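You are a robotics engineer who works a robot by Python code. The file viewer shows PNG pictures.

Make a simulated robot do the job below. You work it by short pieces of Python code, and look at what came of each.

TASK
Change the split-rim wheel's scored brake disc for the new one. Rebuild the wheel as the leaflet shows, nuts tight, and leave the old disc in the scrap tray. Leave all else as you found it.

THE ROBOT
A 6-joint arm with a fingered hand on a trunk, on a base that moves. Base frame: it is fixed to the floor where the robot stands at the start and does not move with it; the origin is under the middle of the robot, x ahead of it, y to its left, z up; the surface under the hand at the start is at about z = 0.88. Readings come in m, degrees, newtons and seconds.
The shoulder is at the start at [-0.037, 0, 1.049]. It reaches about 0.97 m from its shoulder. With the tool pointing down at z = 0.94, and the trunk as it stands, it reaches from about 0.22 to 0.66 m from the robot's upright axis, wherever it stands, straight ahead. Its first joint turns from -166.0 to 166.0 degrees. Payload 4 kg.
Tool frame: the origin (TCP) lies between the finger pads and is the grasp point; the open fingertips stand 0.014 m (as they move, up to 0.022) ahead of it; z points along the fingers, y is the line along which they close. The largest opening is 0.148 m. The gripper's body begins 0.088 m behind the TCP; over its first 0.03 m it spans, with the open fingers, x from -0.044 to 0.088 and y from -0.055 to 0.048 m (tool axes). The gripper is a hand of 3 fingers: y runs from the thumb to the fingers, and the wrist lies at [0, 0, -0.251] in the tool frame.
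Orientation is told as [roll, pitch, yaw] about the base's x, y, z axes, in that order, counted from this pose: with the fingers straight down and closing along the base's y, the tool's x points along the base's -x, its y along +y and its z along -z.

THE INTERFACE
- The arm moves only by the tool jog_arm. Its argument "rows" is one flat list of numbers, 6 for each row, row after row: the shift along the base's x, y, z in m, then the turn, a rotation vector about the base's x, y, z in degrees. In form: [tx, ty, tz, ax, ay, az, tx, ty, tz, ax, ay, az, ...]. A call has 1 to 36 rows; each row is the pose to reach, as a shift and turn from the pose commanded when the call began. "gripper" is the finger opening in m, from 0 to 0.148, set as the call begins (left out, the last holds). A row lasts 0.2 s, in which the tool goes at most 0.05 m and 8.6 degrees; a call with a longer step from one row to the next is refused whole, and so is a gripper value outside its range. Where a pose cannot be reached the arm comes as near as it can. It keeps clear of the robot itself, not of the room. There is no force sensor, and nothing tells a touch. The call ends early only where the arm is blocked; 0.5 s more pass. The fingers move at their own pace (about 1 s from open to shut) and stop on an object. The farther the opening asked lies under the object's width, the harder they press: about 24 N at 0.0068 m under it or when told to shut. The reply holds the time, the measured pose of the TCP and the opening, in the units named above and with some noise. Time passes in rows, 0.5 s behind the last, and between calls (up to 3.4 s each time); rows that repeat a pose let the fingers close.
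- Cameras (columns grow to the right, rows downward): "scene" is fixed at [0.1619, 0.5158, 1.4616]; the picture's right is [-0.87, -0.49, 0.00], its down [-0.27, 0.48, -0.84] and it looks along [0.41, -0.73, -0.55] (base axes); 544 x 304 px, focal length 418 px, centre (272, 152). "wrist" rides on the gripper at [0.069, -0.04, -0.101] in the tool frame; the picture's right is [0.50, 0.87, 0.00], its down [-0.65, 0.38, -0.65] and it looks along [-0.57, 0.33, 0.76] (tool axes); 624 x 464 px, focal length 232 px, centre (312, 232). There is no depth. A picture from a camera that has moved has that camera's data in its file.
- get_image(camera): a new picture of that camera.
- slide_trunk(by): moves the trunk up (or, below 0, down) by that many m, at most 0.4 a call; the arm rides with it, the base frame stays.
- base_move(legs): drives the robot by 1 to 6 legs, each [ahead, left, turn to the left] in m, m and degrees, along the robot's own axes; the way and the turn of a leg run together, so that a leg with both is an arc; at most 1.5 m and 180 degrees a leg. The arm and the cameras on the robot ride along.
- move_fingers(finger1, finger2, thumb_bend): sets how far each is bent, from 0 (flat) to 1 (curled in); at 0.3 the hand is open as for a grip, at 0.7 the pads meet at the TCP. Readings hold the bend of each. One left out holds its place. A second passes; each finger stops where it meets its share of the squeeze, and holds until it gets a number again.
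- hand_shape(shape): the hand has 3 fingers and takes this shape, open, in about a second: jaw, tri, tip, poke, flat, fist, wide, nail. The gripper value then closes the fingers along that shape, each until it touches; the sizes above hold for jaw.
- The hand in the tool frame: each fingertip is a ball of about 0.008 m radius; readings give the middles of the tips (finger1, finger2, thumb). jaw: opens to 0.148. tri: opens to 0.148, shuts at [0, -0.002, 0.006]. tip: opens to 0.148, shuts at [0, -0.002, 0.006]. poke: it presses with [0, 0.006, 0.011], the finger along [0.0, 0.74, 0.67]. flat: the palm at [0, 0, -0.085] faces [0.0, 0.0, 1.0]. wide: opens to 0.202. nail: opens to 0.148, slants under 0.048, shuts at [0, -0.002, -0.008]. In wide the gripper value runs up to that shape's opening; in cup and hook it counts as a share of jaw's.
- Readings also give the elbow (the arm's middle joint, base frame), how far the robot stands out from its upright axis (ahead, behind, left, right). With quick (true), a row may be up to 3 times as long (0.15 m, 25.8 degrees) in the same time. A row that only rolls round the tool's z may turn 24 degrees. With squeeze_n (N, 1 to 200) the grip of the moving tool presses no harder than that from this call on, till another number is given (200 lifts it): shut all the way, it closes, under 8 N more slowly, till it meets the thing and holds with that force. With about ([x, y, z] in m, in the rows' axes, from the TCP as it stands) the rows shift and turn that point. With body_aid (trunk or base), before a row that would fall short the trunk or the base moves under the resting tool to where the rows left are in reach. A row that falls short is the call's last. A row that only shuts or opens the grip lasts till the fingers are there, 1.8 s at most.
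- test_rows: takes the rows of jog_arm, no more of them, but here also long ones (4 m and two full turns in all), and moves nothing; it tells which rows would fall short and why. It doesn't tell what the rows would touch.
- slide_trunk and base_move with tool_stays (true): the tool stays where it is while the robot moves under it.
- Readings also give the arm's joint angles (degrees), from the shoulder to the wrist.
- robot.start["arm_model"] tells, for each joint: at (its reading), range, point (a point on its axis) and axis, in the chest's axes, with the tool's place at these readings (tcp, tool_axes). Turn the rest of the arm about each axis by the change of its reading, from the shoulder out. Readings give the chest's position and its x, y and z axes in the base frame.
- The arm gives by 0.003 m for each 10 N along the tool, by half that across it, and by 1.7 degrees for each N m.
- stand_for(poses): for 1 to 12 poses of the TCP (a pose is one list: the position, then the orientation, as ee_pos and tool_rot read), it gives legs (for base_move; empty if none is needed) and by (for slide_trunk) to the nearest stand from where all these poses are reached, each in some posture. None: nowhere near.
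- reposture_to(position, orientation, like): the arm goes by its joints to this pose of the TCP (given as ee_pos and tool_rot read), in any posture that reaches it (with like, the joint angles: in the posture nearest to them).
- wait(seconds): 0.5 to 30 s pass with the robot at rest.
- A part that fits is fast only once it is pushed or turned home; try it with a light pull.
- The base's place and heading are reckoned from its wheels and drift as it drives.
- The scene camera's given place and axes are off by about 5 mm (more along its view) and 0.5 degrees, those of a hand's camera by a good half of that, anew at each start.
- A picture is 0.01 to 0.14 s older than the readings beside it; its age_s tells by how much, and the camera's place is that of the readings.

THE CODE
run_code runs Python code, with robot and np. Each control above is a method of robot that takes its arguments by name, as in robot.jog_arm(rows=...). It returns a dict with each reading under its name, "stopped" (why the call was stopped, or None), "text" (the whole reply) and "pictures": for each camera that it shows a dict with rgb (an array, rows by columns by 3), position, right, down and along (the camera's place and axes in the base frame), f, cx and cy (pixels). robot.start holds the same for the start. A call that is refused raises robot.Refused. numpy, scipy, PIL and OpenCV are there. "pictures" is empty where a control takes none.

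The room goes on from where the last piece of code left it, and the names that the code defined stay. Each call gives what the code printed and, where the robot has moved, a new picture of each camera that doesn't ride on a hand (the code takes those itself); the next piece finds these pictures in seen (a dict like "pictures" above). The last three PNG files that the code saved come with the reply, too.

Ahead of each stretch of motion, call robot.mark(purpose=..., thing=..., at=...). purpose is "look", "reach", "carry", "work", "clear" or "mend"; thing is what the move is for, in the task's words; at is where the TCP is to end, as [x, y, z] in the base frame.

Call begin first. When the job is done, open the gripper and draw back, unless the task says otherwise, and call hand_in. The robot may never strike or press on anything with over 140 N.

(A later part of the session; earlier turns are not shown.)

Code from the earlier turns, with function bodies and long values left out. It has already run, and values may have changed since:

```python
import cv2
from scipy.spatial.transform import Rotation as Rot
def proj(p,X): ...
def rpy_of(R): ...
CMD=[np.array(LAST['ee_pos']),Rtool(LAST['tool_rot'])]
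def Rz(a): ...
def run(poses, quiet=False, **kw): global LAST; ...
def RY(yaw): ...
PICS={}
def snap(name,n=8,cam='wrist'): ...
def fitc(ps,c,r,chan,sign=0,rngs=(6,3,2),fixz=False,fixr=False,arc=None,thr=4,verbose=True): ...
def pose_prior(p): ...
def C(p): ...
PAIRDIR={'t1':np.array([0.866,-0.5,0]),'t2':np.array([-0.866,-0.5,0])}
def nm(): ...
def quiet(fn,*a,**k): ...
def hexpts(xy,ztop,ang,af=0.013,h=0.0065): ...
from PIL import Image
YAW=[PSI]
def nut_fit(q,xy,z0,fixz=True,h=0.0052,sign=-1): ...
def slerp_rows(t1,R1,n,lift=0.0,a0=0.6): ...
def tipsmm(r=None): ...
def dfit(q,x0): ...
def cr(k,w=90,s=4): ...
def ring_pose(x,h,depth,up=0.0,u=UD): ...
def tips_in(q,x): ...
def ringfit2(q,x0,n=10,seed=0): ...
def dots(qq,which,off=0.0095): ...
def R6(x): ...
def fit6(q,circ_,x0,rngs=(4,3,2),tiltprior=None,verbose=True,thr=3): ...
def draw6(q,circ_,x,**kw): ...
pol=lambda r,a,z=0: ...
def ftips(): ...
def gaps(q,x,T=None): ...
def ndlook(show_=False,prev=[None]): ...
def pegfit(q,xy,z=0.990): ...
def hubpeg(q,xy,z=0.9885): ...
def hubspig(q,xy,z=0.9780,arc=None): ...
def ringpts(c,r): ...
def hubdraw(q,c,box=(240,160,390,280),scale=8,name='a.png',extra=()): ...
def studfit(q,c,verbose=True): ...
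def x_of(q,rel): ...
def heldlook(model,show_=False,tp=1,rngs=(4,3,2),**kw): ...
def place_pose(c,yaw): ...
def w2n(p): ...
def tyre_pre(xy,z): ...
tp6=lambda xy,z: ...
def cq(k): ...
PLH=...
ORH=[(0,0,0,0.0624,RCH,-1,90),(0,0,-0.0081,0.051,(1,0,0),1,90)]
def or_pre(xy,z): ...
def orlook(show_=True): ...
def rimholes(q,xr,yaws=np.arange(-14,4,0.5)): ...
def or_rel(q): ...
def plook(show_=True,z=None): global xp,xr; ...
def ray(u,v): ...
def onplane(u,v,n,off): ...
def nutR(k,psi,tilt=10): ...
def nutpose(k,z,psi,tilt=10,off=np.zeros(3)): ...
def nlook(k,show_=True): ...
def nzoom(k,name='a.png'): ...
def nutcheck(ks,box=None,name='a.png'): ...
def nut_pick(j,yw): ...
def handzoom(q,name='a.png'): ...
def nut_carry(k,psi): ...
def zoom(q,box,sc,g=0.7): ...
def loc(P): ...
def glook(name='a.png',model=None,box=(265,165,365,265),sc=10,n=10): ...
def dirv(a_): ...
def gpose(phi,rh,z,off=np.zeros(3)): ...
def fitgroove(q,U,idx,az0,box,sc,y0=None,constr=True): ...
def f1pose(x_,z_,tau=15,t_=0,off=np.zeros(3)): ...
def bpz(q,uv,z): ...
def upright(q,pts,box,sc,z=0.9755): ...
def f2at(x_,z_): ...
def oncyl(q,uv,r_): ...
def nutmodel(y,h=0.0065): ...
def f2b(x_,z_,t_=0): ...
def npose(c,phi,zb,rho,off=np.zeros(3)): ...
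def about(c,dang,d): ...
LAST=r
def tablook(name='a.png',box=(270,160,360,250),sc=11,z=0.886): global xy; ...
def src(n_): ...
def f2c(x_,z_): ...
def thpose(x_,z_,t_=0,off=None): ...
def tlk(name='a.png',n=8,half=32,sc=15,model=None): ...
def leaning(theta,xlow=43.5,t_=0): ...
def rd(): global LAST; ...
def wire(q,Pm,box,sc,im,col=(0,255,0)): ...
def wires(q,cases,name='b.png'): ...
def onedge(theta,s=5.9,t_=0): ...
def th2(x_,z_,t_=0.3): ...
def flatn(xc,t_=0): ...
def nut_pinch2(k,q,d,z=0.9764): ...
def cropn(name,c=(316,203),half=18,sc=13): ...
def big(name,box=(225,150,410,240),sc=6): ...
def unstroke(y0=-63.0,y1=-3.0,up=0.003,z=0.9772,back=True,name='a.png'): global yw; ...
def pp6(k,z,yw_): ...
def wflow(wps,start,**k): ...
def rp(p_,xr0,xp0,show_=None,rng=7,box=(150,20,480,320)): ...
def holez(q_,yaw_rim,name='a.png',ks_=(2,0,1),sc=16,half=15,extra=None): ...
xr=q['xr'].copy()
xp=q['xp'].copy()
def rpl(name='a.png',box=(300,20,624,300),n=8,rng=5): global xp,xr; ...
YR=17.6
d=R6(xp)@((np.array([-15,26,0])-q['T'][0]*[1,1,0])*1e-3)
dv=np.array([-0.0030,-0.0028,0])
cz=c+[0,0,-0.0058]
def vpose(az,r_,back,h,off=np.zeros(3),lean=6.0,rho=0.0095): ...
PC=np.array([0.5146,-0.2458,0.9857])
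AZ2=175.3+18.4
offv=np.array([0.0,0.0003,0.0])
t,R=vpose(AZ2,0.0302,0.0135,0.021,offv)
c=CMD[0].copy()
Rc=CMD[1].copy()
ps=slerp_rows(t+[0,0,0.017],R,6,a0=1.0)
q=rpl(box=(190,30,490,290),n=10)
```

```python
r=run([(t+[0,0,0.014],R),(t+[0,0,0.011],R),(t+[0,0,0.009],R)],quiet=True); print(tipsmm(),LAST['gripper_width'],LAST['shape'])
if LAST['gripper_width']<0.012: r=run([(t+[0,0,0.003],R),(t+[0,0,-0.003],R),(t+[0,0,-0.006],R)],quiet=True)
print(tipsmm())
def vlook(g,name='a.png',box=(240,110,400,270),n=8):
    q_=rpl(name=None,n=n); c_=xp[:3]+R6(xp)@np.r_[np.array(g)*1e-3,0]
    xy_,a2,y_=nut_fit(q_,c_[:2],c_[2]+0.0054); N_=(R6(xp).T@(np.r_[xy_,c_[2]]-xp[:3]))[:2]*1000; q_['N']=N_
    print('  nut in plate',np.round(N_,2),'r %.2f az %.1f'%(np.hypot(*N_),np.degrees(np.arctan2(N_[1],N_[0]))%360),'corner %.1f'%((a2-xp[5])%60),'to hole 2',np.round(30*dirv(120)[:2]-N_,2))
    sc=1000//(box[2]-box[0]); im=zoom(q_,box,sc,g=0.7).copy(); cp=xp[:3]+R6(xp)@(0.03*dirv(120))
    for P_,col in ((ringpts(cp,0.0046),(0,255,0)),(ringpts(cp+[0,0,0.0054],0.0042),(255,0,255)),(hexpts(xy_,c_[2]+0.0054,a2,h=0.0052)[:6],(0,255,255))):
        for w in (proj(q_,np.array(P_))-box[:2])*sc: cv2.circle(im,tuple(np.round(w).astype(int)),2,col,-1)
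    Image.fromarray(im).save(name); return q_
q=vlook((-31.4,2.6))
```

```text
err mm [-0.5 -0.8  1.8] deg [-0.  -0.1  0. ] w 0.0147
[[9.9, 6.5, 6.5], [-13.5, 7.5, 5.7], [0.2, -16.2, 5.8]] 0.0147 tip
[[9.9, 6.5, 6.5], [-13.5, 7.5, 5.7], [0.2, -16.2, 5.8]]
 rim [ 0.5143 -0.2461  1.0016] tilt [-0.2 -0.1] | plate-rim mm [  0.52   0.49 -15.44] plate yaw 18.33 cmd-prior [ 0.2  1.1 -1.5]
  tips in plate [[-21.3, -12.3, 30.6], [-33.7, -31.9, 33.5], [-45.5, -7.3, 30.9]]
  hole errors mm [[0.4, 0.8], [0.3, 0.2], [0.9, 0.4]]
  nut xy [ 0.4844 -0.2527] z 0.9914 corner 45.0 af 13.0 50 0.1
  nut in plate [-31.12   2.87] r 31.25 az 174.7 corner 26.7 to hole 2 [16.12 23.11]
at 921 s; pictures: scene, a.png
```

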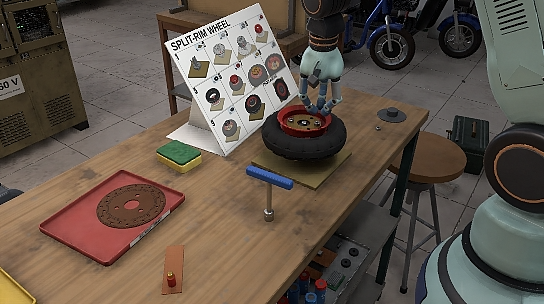

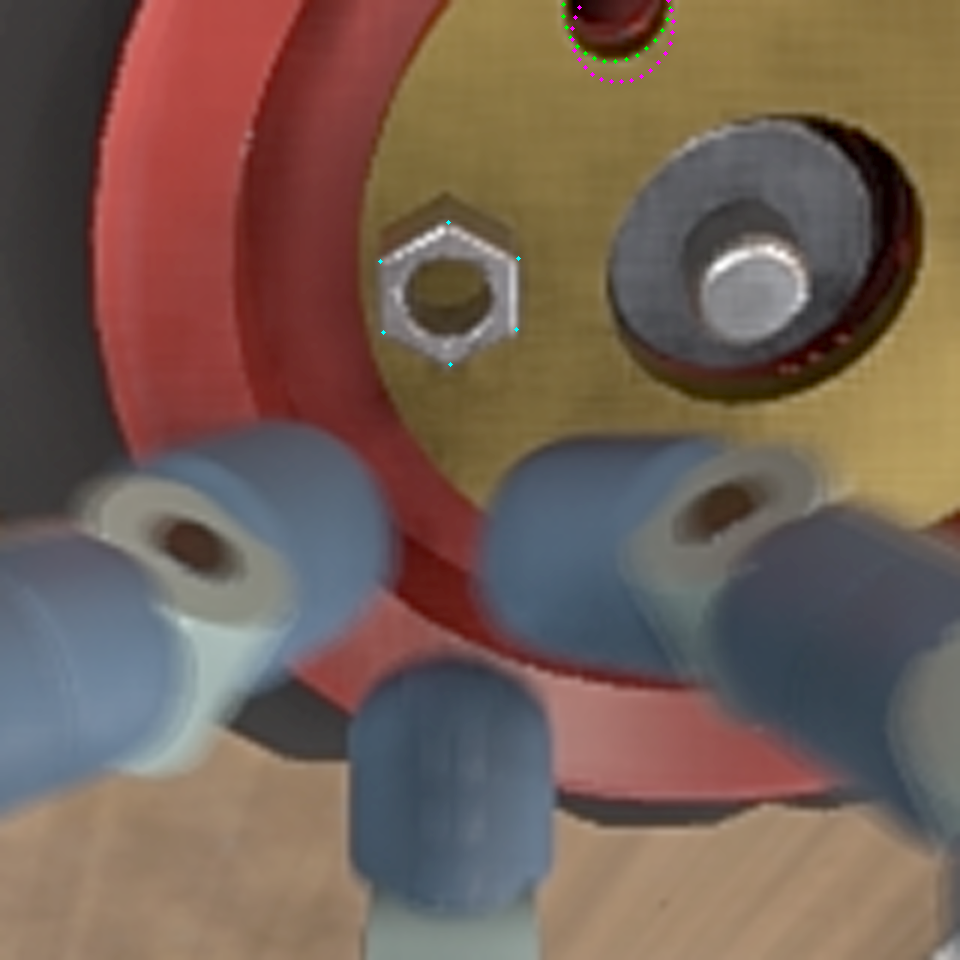

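```python
AZ2=174.7+18.35; offv=np.array([0.0003,0.0008,-0.0008])
r=run([vpose(AZ2,0.0304,0.0135,h_,offv) for h_ in (0.026,0.020,0.016,0.0145)],quiet=True); print(tipsmm(),LAST['gripper_width'])
q=vlook((-31.1,2.9))
```

```text
err mm [ 0.1  0.7 -0.2] deg [-0.1 -0.1  0.2] w 0.0035
[[8.2, 4.6, 6.0], [-8.5, 5.0, 5.0], [0.0, -9.2, 5.4]] 0.0035
 rim [ 0.5147 -0.2457  1.0009] tilt [-0.2 -0.2] | plate-rim mm [  0.48   0.51 -15.32] plate yaw 18.14 cmd-prior [-0.7  0.   0.7]
  tips in plate [[-23.0, -11.4, 13.1], [-32.2, -25.2, 15.6], [-39.0, -10.2, 13.7]]
  hole errors mm [[0.4, 0.8], [0.3, 0.3], [0.8, 0.4]]
  nut xy [ 0.4849 -0.2522] z 0.9909 corner 44.5 af 13.0 53 0.15
  nut in plate [-31.01   2.76] r 31.13 az 174.9 corner 26.3 to hole 2 [16.01 23.22]
at 922 s; pictures: scene, a.png
```

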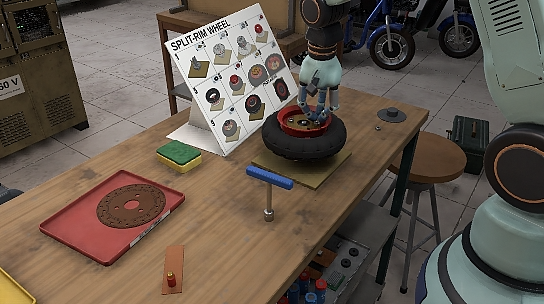

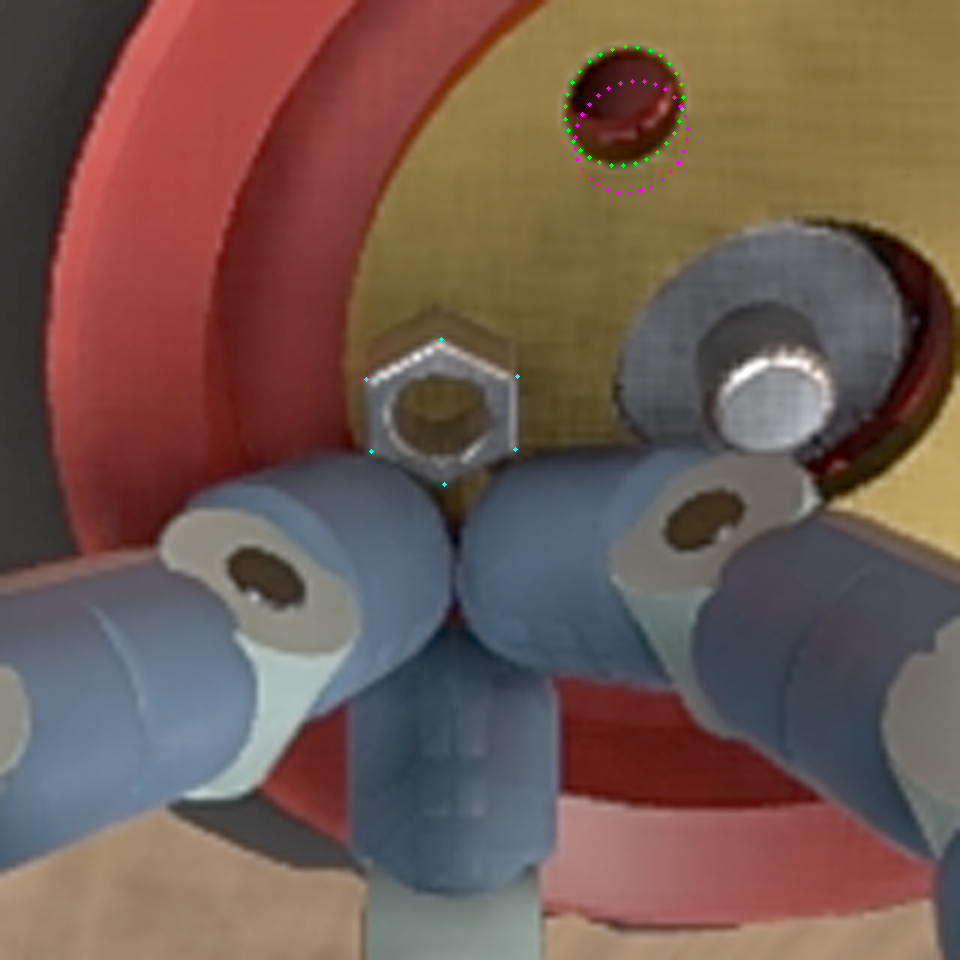

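```python
PC=np.r_[PC[:2],0.9857]; HV=0.0113; PY=18.2
ps=[vpose(AZ2,0.0308,0.0128,0.0122,offv),vpose(AZ2,0.031,0.011,HV,offv),vpose(AZ2-1,0.031,0.0093,HV,offv)]
for i,a_ in enumerate((171,167,162,157,152,147,143,140)):
    ps.append(vpose(a_+PY,0.031-0.001*min(1,(i+1)/6),0.0093,HV,offv))
r=run(ps,quiet=True); YAW[0]=140+PY-300; print(tipsmm())
q=vlook(30*dirv(141)[:2],box=(240,120,400,280))
```

```text
err mm [ 0.3 -1.8  0.3] deg [ 0.2  0.1 -0.1] w 0.0035
[[8.2, 4.6, 6.0], [-8.5, 5.0, 5.0], [0.0, -9.2, 5.4]]
 rim [ 0.5153 -0.2467  1.0009] tilt [-0.2  0.2] | plate-rim mm [  0.6    0.62 -15.37] plate yaw 18.66 cmd-prior [-0.1  1.5 -0.6]
  tips in plate [[-23.8, 7.0, 11.2], [-39.2, 1.2, 13.6], [-36.1, 17.3, 11.8]]
  hole errors mm [[0.4, 1.1], [0.2, 0.2], [1.1, 0.5]]
  nut xy [ 0.4884 -0.2336] z 0.9910 corner 32.7 af 13.4 32 0.1
  nut in plate [-22.04  20.61] r 30.17 az 136.9 corner 14.0 to hole 2 [7.04 5.37]
at 925 s; pictures: scene, a.png
```

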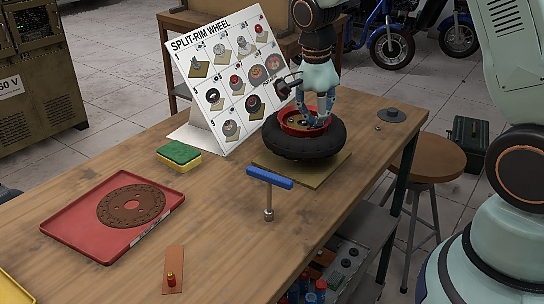

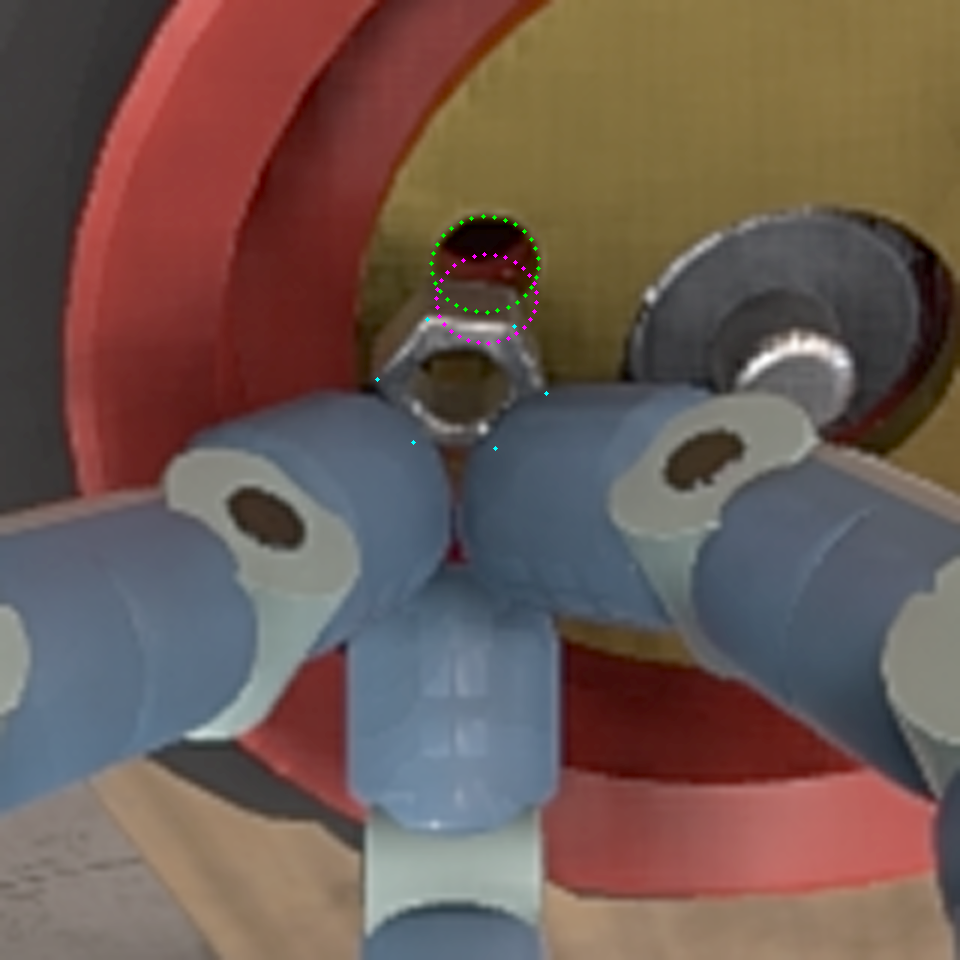

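```python
def vpush(q_,frac,dyaw=0.0,n=3,dz=0.0):
    d_=R6(xp)@np.r_[(30*dirv(120)[:2]-q_['N'])*1e-3*frac,0]; d_[2]=dz
    cN=xp[:3]+R6(xp)@np.r_[q_['N']*1e-3,0]+(CMD[0]-q_['tcp']); c_=CMD[0].copy(); Rc_=CMD[1].copy(); ps_=[]
    for f_ in np.arange(1,n+1)/n:
        Rr=Rz(dyaw*f_); ps_.append((cN+Rr@(c_-cN)+d_*f_,Rr@Rc_))
    YAW[0]+=dyaw; return run(ps_,quiet=True)
r=vpush(q,0.66,dyaw=-7,n=4,dz=-0.0004)
q=vlook(30*dirv(126)[:2],box=(270,140,370,240),n=12)
```

```text
err mm [-1.8 -0.2 -0.2] deg [0.  0.1 0. ] w 0.0035
 rim [ 0.514  -0.2459  1.0009] tilt [-0.3  0.2] | plate-rim mm [  0.65   0.55 -15.6 ] plate yaw 18.35 cmd-prior [ 0.9  0.6 -0. ]
  tips in plate [[-20.5, 10.9, 10.5], [-36.5, 6.9, 12.9], [-31.5, 22.6, 11.1]]
  hole errors mm [[0.5, 0.9], [0.4, 0.3], [1.0, 0.5]]
  nut xy [ 0.491  -0.2264] z 0.9907 corner 29.5 af 12.1 41 0.25
  nut in plate [-16.42  25.51] r 30.33 az 122.8 corner 11.2 to hole 2 [1.42 0.48]
at 926 s; pictures: scene, a.png
```

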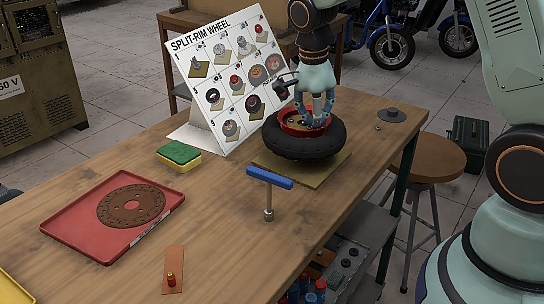

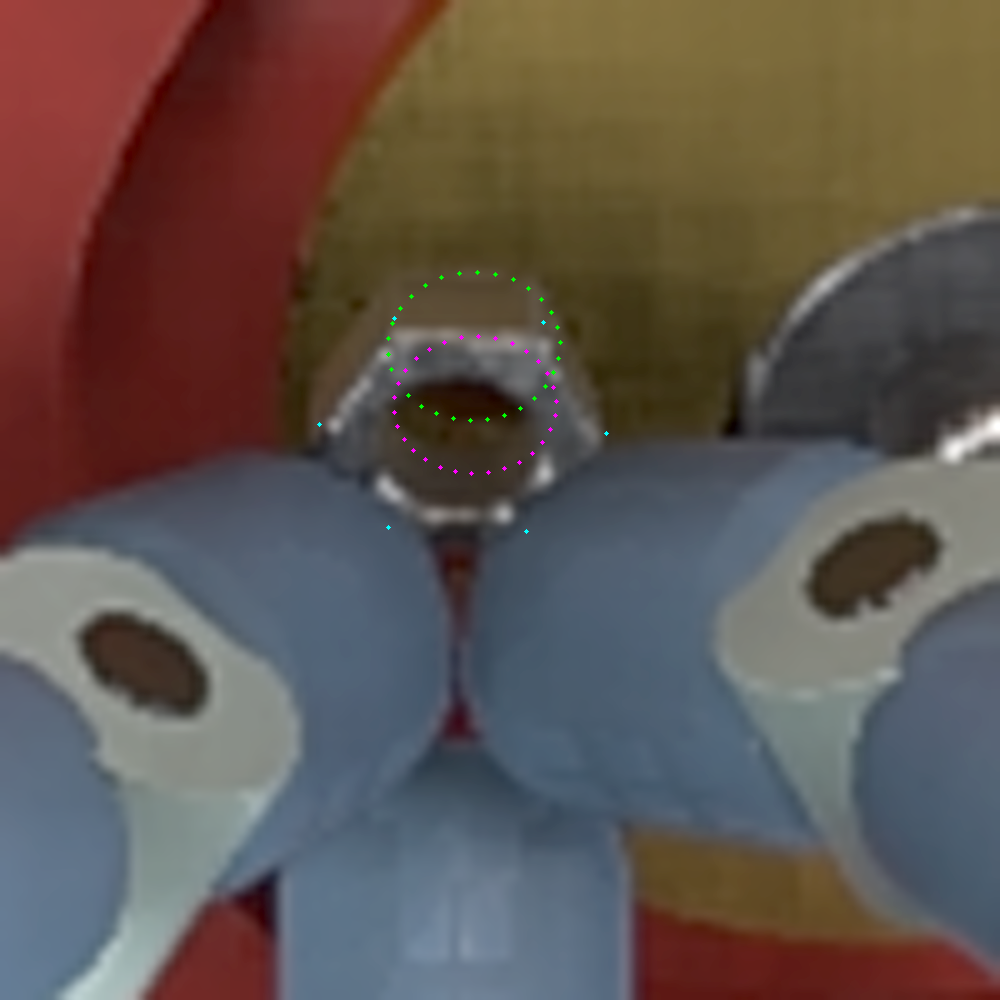

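```python
def manualN(q_,uv,box,sc):
    P_=bpz(q_,np.array(uv)/sc+box[:2],xp[2]+0.0054); N_=(R6(xp).T@(P_-xp[:3]))[:2]*1000; q_['N']=N_
    print('  nut in plate',np.round(N_,2),'to hole 2',np.round(30*dirv(120)[:2]-N_,2)); return N_
manualN(q,(463,447),(270,140,370,240),10)
r=vpush(q,0.85,n=3,dz=0.0002)
q=vlook(30*dirv(121)[:2],box=(285,150,350,215),n=16)
```

```text
nut in plate [-17.27  24.65] to hole 2 [2.27 1.33]
   err mm [-0.2  0.7 -0.2] deg [0.  0.1 0. ] w 0.0032
 rim [ 0.5147 -0.2457  1.001 ] tilt [-0.3  0.2] | plate-rim mm [  1.01   0.87 -15.53] plate yaw 21.80 cmd-prior [ 0.7  0.3 -0.2]
  tips in plate [[-18.7, 13.3, 10.7], [-34.9, 10.3, 13.2], [-29.0, 25.6, 11.3]]
  hole errors mm [[0.3, 2.9], [-0.4, -0.8], [3.2, 0.5]]
  nut xy [ 0.4922 -0.2259] z 0.9908 corner 23.3 af 13.3 31 0.19
  nut in plate [-14.76  26.4 ] r 30.25 az 119.2 corner 1.5 to hole 2 [-0.24 -0.42]
at 926 s; pictures: scene, a.png
```

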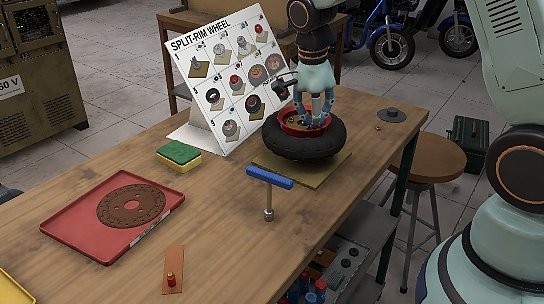

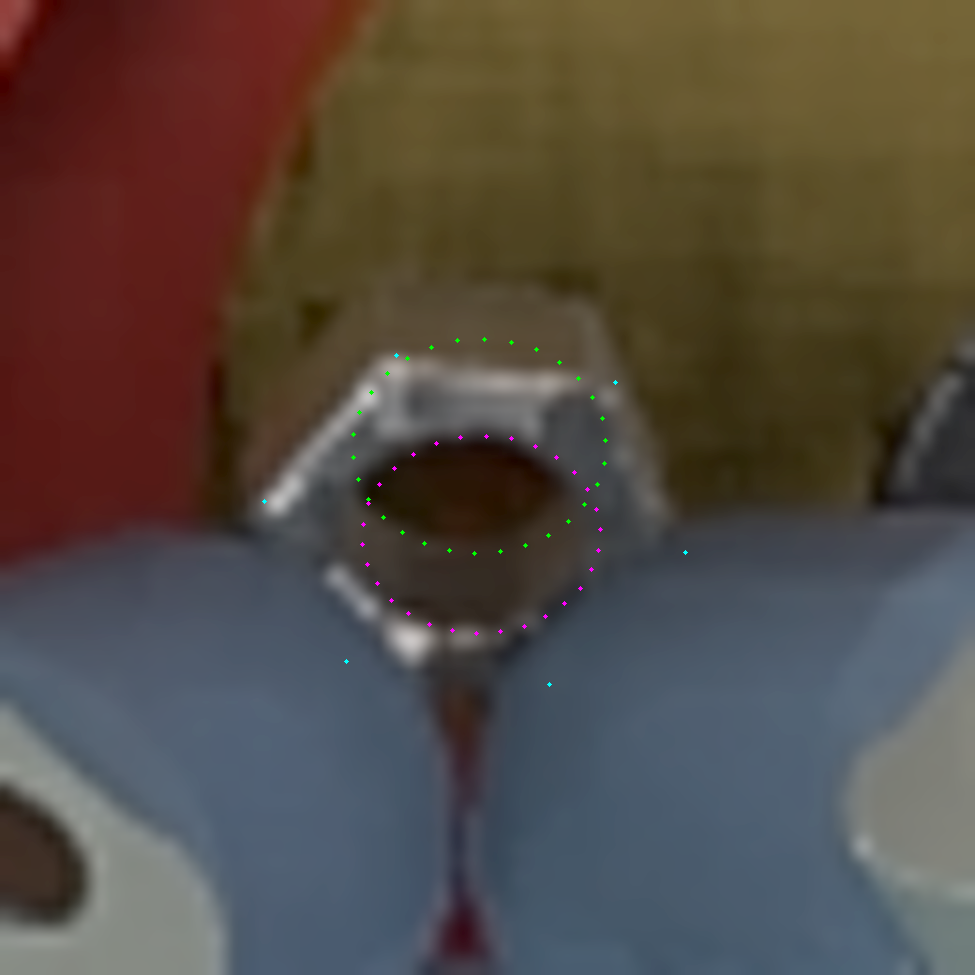

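```python
def rp_fixed(p_,yaw_p,off_p):
    q_=C(p_); q_['tcp'],q_['R']=pose_prior(p_)
    xr_=fit6(q_,ORH,xr,rngs=(4,3,2),tiltprior=0.3,verbose=False)
    x0=np.r_[xr_[:2]+off_p,xr_[2]-0.0155,xr_[3:5],yaw_p]
    xp_=fit6(q_,PLH[:2],x0,rngs=(3,2),tiltprior=0.2,verbose=False); xp_[5]=yaw_p; q_['xr']=xr_; q_['xp']=xp_
    print(' plate-rim',np.round((xp_[:3]-xr_[:3])*1000,2)); return q_
names=list(PICS); ims=[]
for n_ in names[-3:]:
    q_=rp_fixed(PICS[n_],18.35,[0.0006,0.00055]); xp_=q_['xp']; box=(290,150,345,205); sc=10
    im=zoom(q_,box,sc,g=0.55).copy(); cp=xp_[:3]+R6(xp_)@(0.03*dirv(120))
    for P_,col in ((ringpts(cp,0.0045),(0,255,0)),(ringpts(cp+[0,0,0.0054],0.0042),(255,0,255))):
        for w in (proj(q_,np.array(P_))-box[:2])*sc: cv2.circle(im,tuple(np.round(w).astype(int)),2,col,-1)
    ims.append(im)
Image.fromarray(np.hstack(ims)).save('a.png')
xp=q_['xp'].copy(); q=q_; manualN(q,(463,535),(285,150,350,215),15)
```

```text
plate-rim [  0.58   0.62 -15.37]
 plate-rim [  0.64   0.56 -15.59]
 plate-rim [  0.9    1.23 -15.01]
  nut in plate [-16.66  25.45] to hole 2 [1.66 0.53]
at 926 s; pictures: a.png
```

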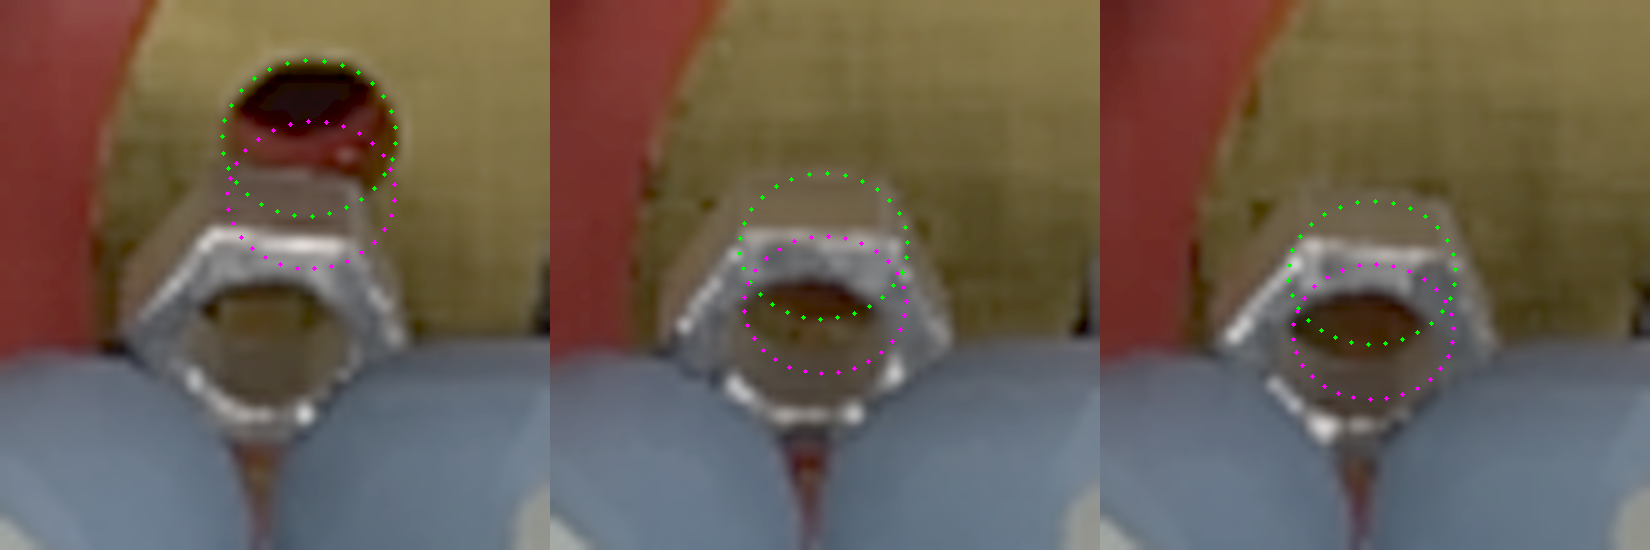

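```python
p=snap(nm(),24); names=list(PICS); ims=[]
for n_ in (names[-4],names[-3],names[-1]):
    p_=PICS[n_]; q_=C(p_); q_['tcp'],q_['R']=pose_prior(p_)
    xr_=fit6(q_,ORH,np.r_[xr[:3],-0.25,0.15,0],rngs=(4,3,2),tiltprior=0.1,verbose=False)
    # plate edge and bore at a held height
    zz=xr_[2]-0.0155
    e1,_=fitc([q_],np.r_[xr_[:2]+[0.0006,0.0006],zz],0.04,(0,1,-0.5),-1,fixz=True,fixr=True,rngs=(3,2,1.5),verbose=False)
    print(n_,'rim',np.round(xr_[:3],4),'plate-rim',np.round((e1[:2]-xr_[:2])*1000,2),'tcp-rim',np.round((q_['tcp']-xr_[:3])*1000,2))
    c_=np.r_[e1[:2],zz]+0.0303*dirv(18.0)
    try:
        xy_,a2,y_=nut_fit(q_,c_[:2],zz+0.0054); v_=xy_-e1[:2]; print('   nut1 r %.2f az %.2f'%(np.hypot(*v_)*1000,np.degrees(np.arctan2(v_[1],v_[0]))))
    except Exception as e: print(e)
Image.fromarray(zoom(q_,(200,20,520,300),3,g=0.8)).save('a.png')
Image.fromarray(zoom(q_,(300,165,335,200),28,g=0.4)).save('b.png')
```

```text
w491 rim [ 0.5153 -0.2467  1.0009] plate-rim [0.68 0.62] tcp-rim [-33.13  -1.13   2.41]
  nut xy [ 0.5447 -0.2375] z 0.9908 corner 49.1 af 13.2 64 0.09
   nut1 r 29.98 az 16.73
w492 rim [ 0.514  -0.246   1.0009] plate-rim [0.67 0.64] tcp-rim [-31.23   4.79   1.43]
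  nut xy [ 0.5433 -0.2367] z 0.9908 corner 48.8 af 13.2 65 0.08
   nut1 r 29.90 az 16.71
w494 rim [ 0.5147 -0.2457  1.001 ] plate-rim [1.04 0.95] tcp-rim [-30.26   6.59   1.68]
  nut xy [ 0.5444 -0.2365] z 0.9909 corner 48.1 af 13.3 63 0.08
   nut1 r 29.86 az 16.08
at 926 s; pictures: a.png, b.png
```

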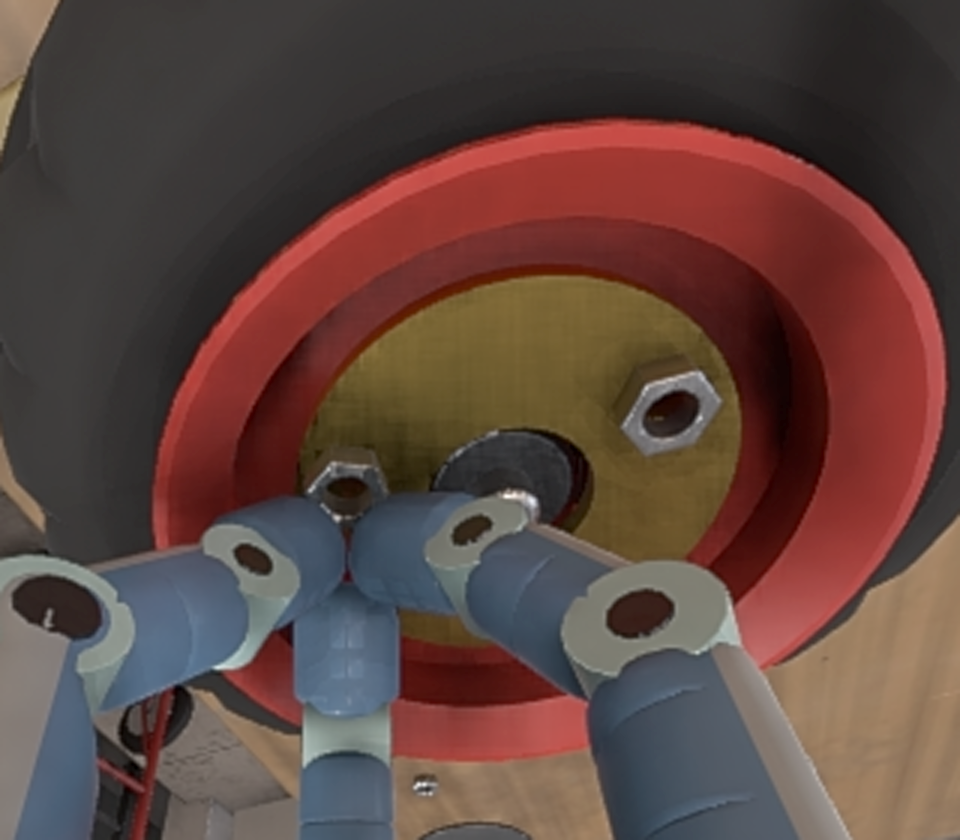

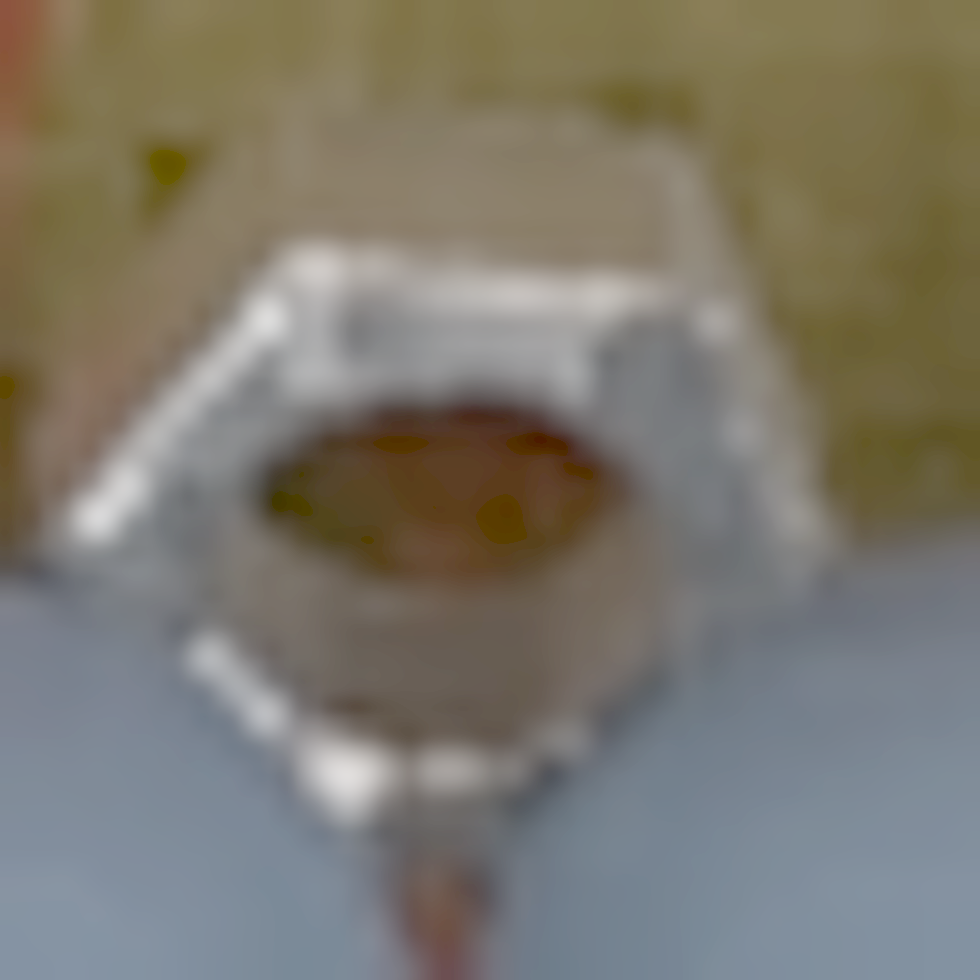

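```python
def vlook2(name='a.png',n=16,box=(295,160,340,205),sc=22):
    global xr,xp
    p_=snap(nm(),n); q_=C(p_); q_['tcp'],q_['R']=pose_prior(p_)
    xr=fit6(q_,ORH,np.r_[xr[:3],-0.25,0.15,0],rngs=(4,3,2),tiltprior=0.1,verbose=False); zz=xr[2]-0.0155
    e1,_=fitc([q_],np.r_[xr[:2]+[0.0008,0.0008],zz],0.04,(0,1,-0.5),-1,fixz=True,fixr=True,rngs=(3,2,1.5),verbose=False)
    c_=np.r_[e1[:2],zz]+0.030*dirv(16.5); xy_,a2,y_=quiet(nut_fit,q_,c_[:2],zz+0.0054); v_=xy_-e1[:2]; az1=np.degrees(np.arctan2(v_[1],v_[0]))
    xp=np.r_[e1[:2],zz,xr[3:5],az1+1.7]; q_['xr']=xr.copy(); q_['xp']=xp.copy()
    print(' plate-rim',np.round((e1[:2]-xr[:2])*1000,2),'yaw %.2f'%xp[5],'tcp-rim',np.round((q_['tcp']-xr[:3])*1000,2))
    im=zoom(q_,box,sc,g=0.45).copy(); cp=xp[:3]+R6(xp)@(0.03*dirv(120))
    for P_,col in ((ringpts(cp,0.0045),(0,255,0)),(ringpts(cp+[0,0,0.0054],0.0041),(255,0,255))):
        for w in (proj(q_,np.array(P_))-box[:2])*sc: cv2.circle(im,tuple(np.round(w).astype(int)),2,col,-1)
    Image.fromarray(im).save(name); return q_
e_=dirv(46); c=CMD[0].copy(); Rc=CMD[1].copy()
r=run([(c-0.0012*e_+[0,0,0.0002],Rc),(c-0.0028*e_+[0,0,0.0002],Rc)],quiet=True)
q=vlook2('b.png')
```

```text
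err mm [-0.3 -0.1  0.4] deg [0.  0.1 0. ] w 0.0032
 plate-rim [1.04 0.94] yaw 17.78 tcp-rim [-31.48   4.74   1.95]
at 927 s; pictures: scene, b.png
```

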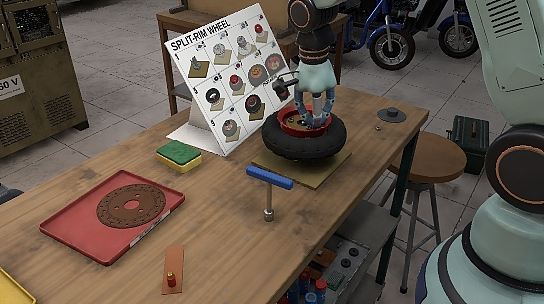

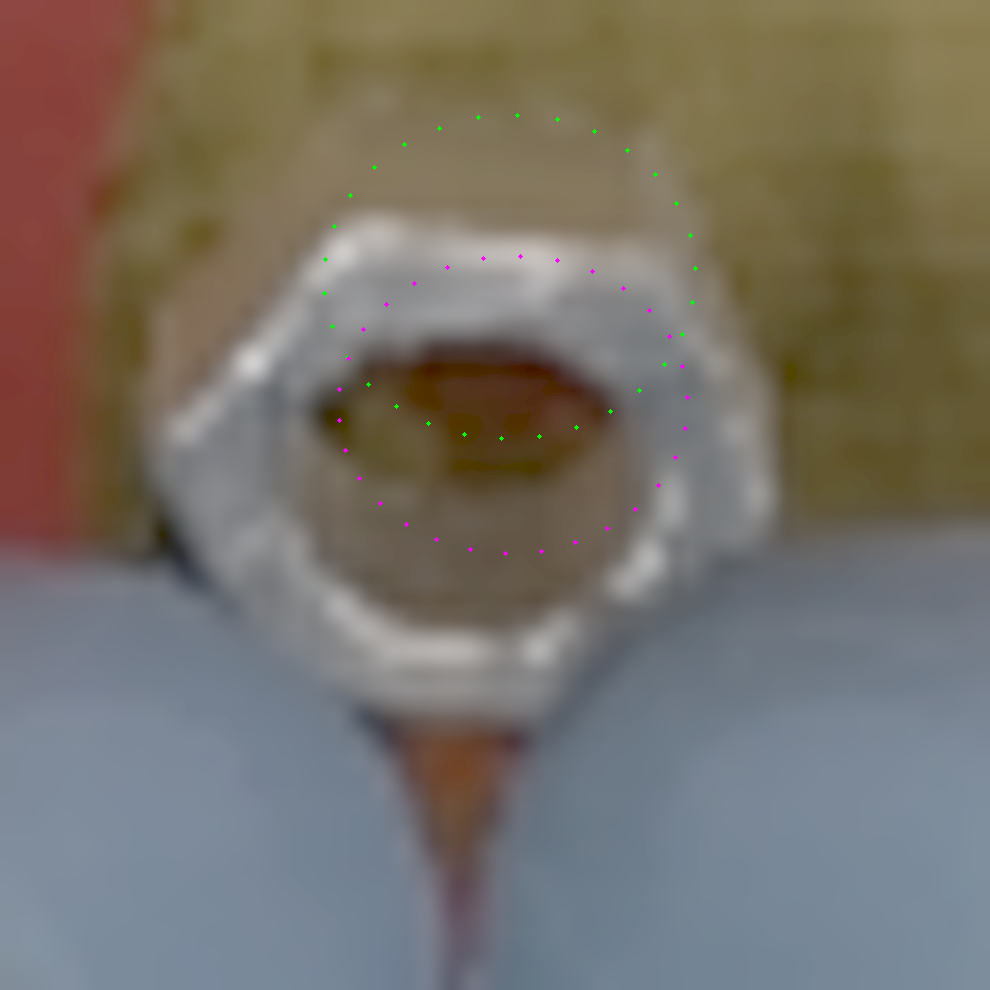

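```python
c=CMD[0].copy(); c1=c+0.0013*dirv(52)
r=run([(c1,Rc)]+[(c1+s_*1e-3*dirv(30),Rc) for s_ in (0.7,1.4,2.1)],quiet=True)
q=vlook2('a.png')
```

```text
err mm [-0.9  0.6  0.5] deg [0.  0.1 0. ] w 0.0032
 plate-rim [1.07 0.97] yaw 17.72 tcp-rim [-29.46   5.97   1.79]
at 928 s; pictures: scene, a.png
```

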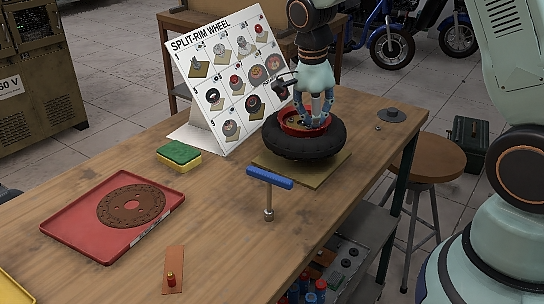

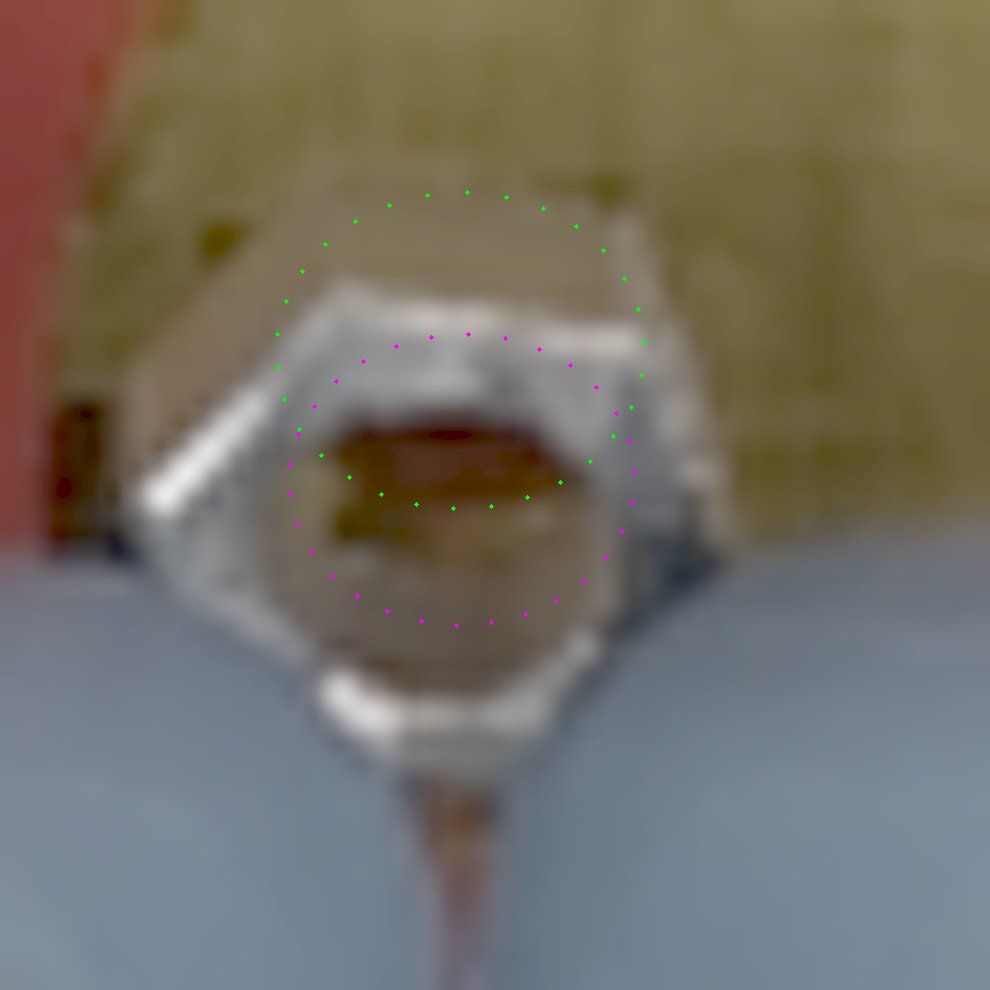

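```python
c=CMD[0].copy()
r=run([(c+s_*1e-3*dirv(44),Rc) for s_ in (0.55,1.1,1.6)],quiet=True)
q=vlook2('a.png')
```

```text
err mm [-0.2 -0.5  1.6] deg [0.  0.1 0. ] w 0.0032
 plate-rim [1.52 1.29] yaw 16.95 tcp-rim [-27.89   7.25   2.48]
at 929 s; pictures: scene, a.png
```

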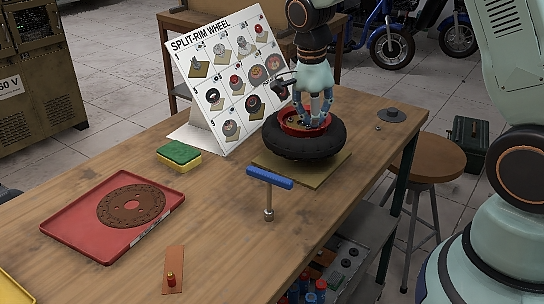

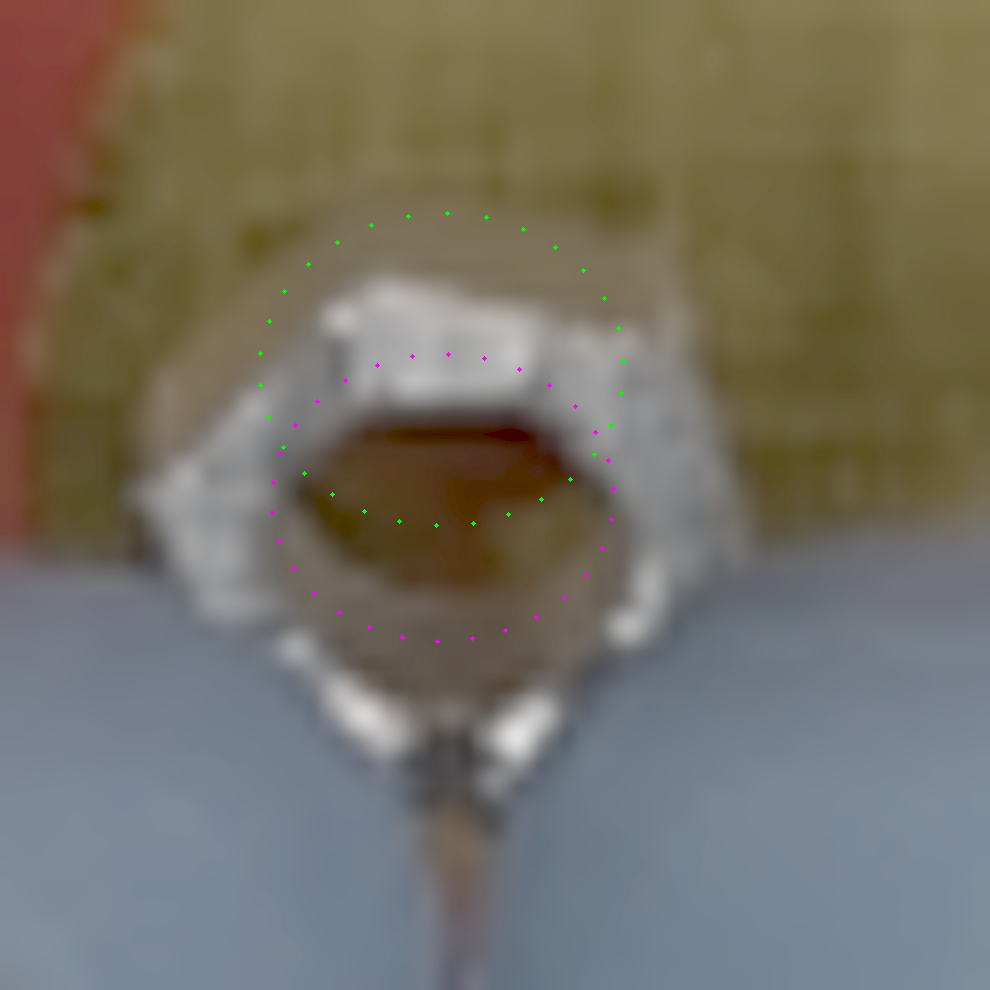

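```python
N_=manualN(q,(452,560),(295,160,340,205),22)
cN=xp[:3]+R6(xp)@np.r_[N_*1e-3,0]+(CMD[0]-q['tcp']); c=CMD[0].copy(); Rc=CMD[1].copy(); ps=[]
for a_,b_ in ((-2,0.0003),(-7,0.0005),(-13,0.0005),(-19,0.0005),(-24,0.0005)):
    Rr=Rz(a_); ps.append((cN+Rr@(c-cN)-b_*dirv(61+a_),Rr@Rc))
r=run(ps,quiet=True); YAW[0]-=24
q=vlook2('a.png')
```

```text
nut in plate [-16.05  24.6 ] to hole 2 [1.05 1.38]
   err mm [ 0.7 -0.8 -0.8] deg [0.1 0.2 0.1] w 0.0032
 plate-rim [2.47 1.71] yaw 15.87 tcp-rim [-32.2   11.22   1.58]
at 930 s; pictures: scene, a.png
```

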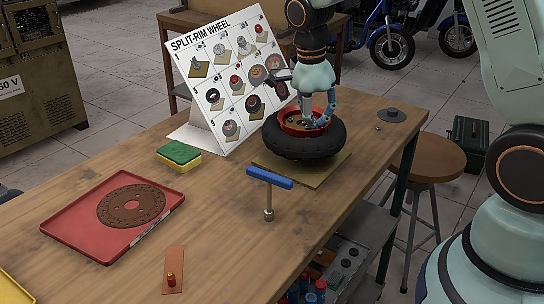

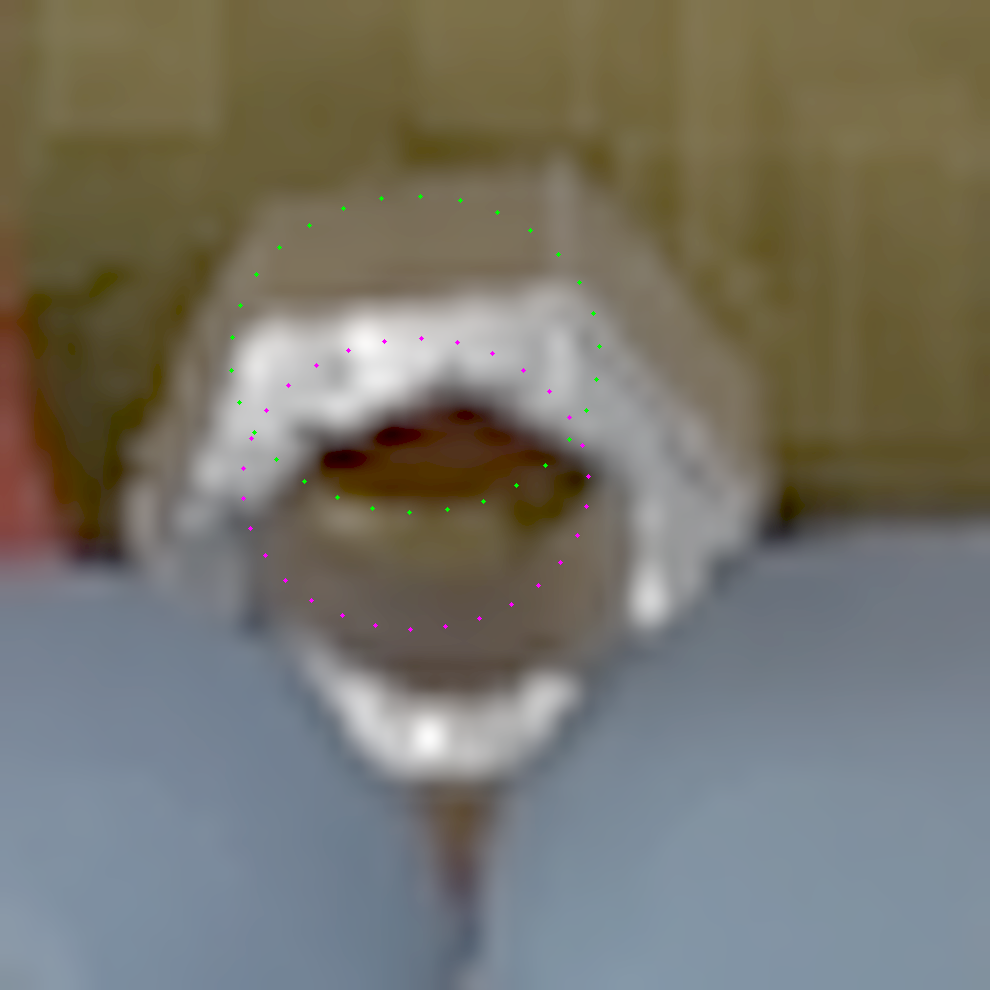

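```python
c=CMD[0].copy(); Rc=CMD[1].copy(); e_=dirv(47); tcp0=q['tcp']-xr[:3]
r=run([(c-0.002*e_+[0,0,0.0002],Rc),(c-0.005*e_+[0,0,0.0003],Rc)],quiet=True)
q=vlook2('a.png',box=(295,155,340,200)); print(np.round((q['tcp']-xr[:3]-tcp0)*1000,2))
print(np.round([R6(xp).T@(q['tcp']+q['R']@np.array(t_)-xp[:3])*1000 for t_ in LAST['fingertips']],1))
c_=xp[:3]+R6(xp)@np.r_[-0.0168,0.025,0]; xy,a2,y_=nut_fit(q,c_[:2],c_[2]+0.0054); h2=xp[:3]+R6(xp)@(0.03*dirv(120)); print('to hole',np.round((h2[:2]-xy)*1000,2))
```

```text
err mm [ 0.9 -0.4  1.6] deg [0.  0.  0.2] w 0.0032
 plate-rim [2.48 1.66] yaw 16.00 tcp-rim [-35.51   8.09   2.41]
[-3.31 -3.13  0.83]
[[-28.   10.6  11.4]
 [-44.4  12.8  13.8]
 [-34.   25.5  12. ]]
  nut xy [ 0.4952 -0.2255] z 0.9911 corner 15.6 af 13.0 54 0.16
to hole [0.78 1.7 ]
at 931 s; pictures: scene, a.png
```

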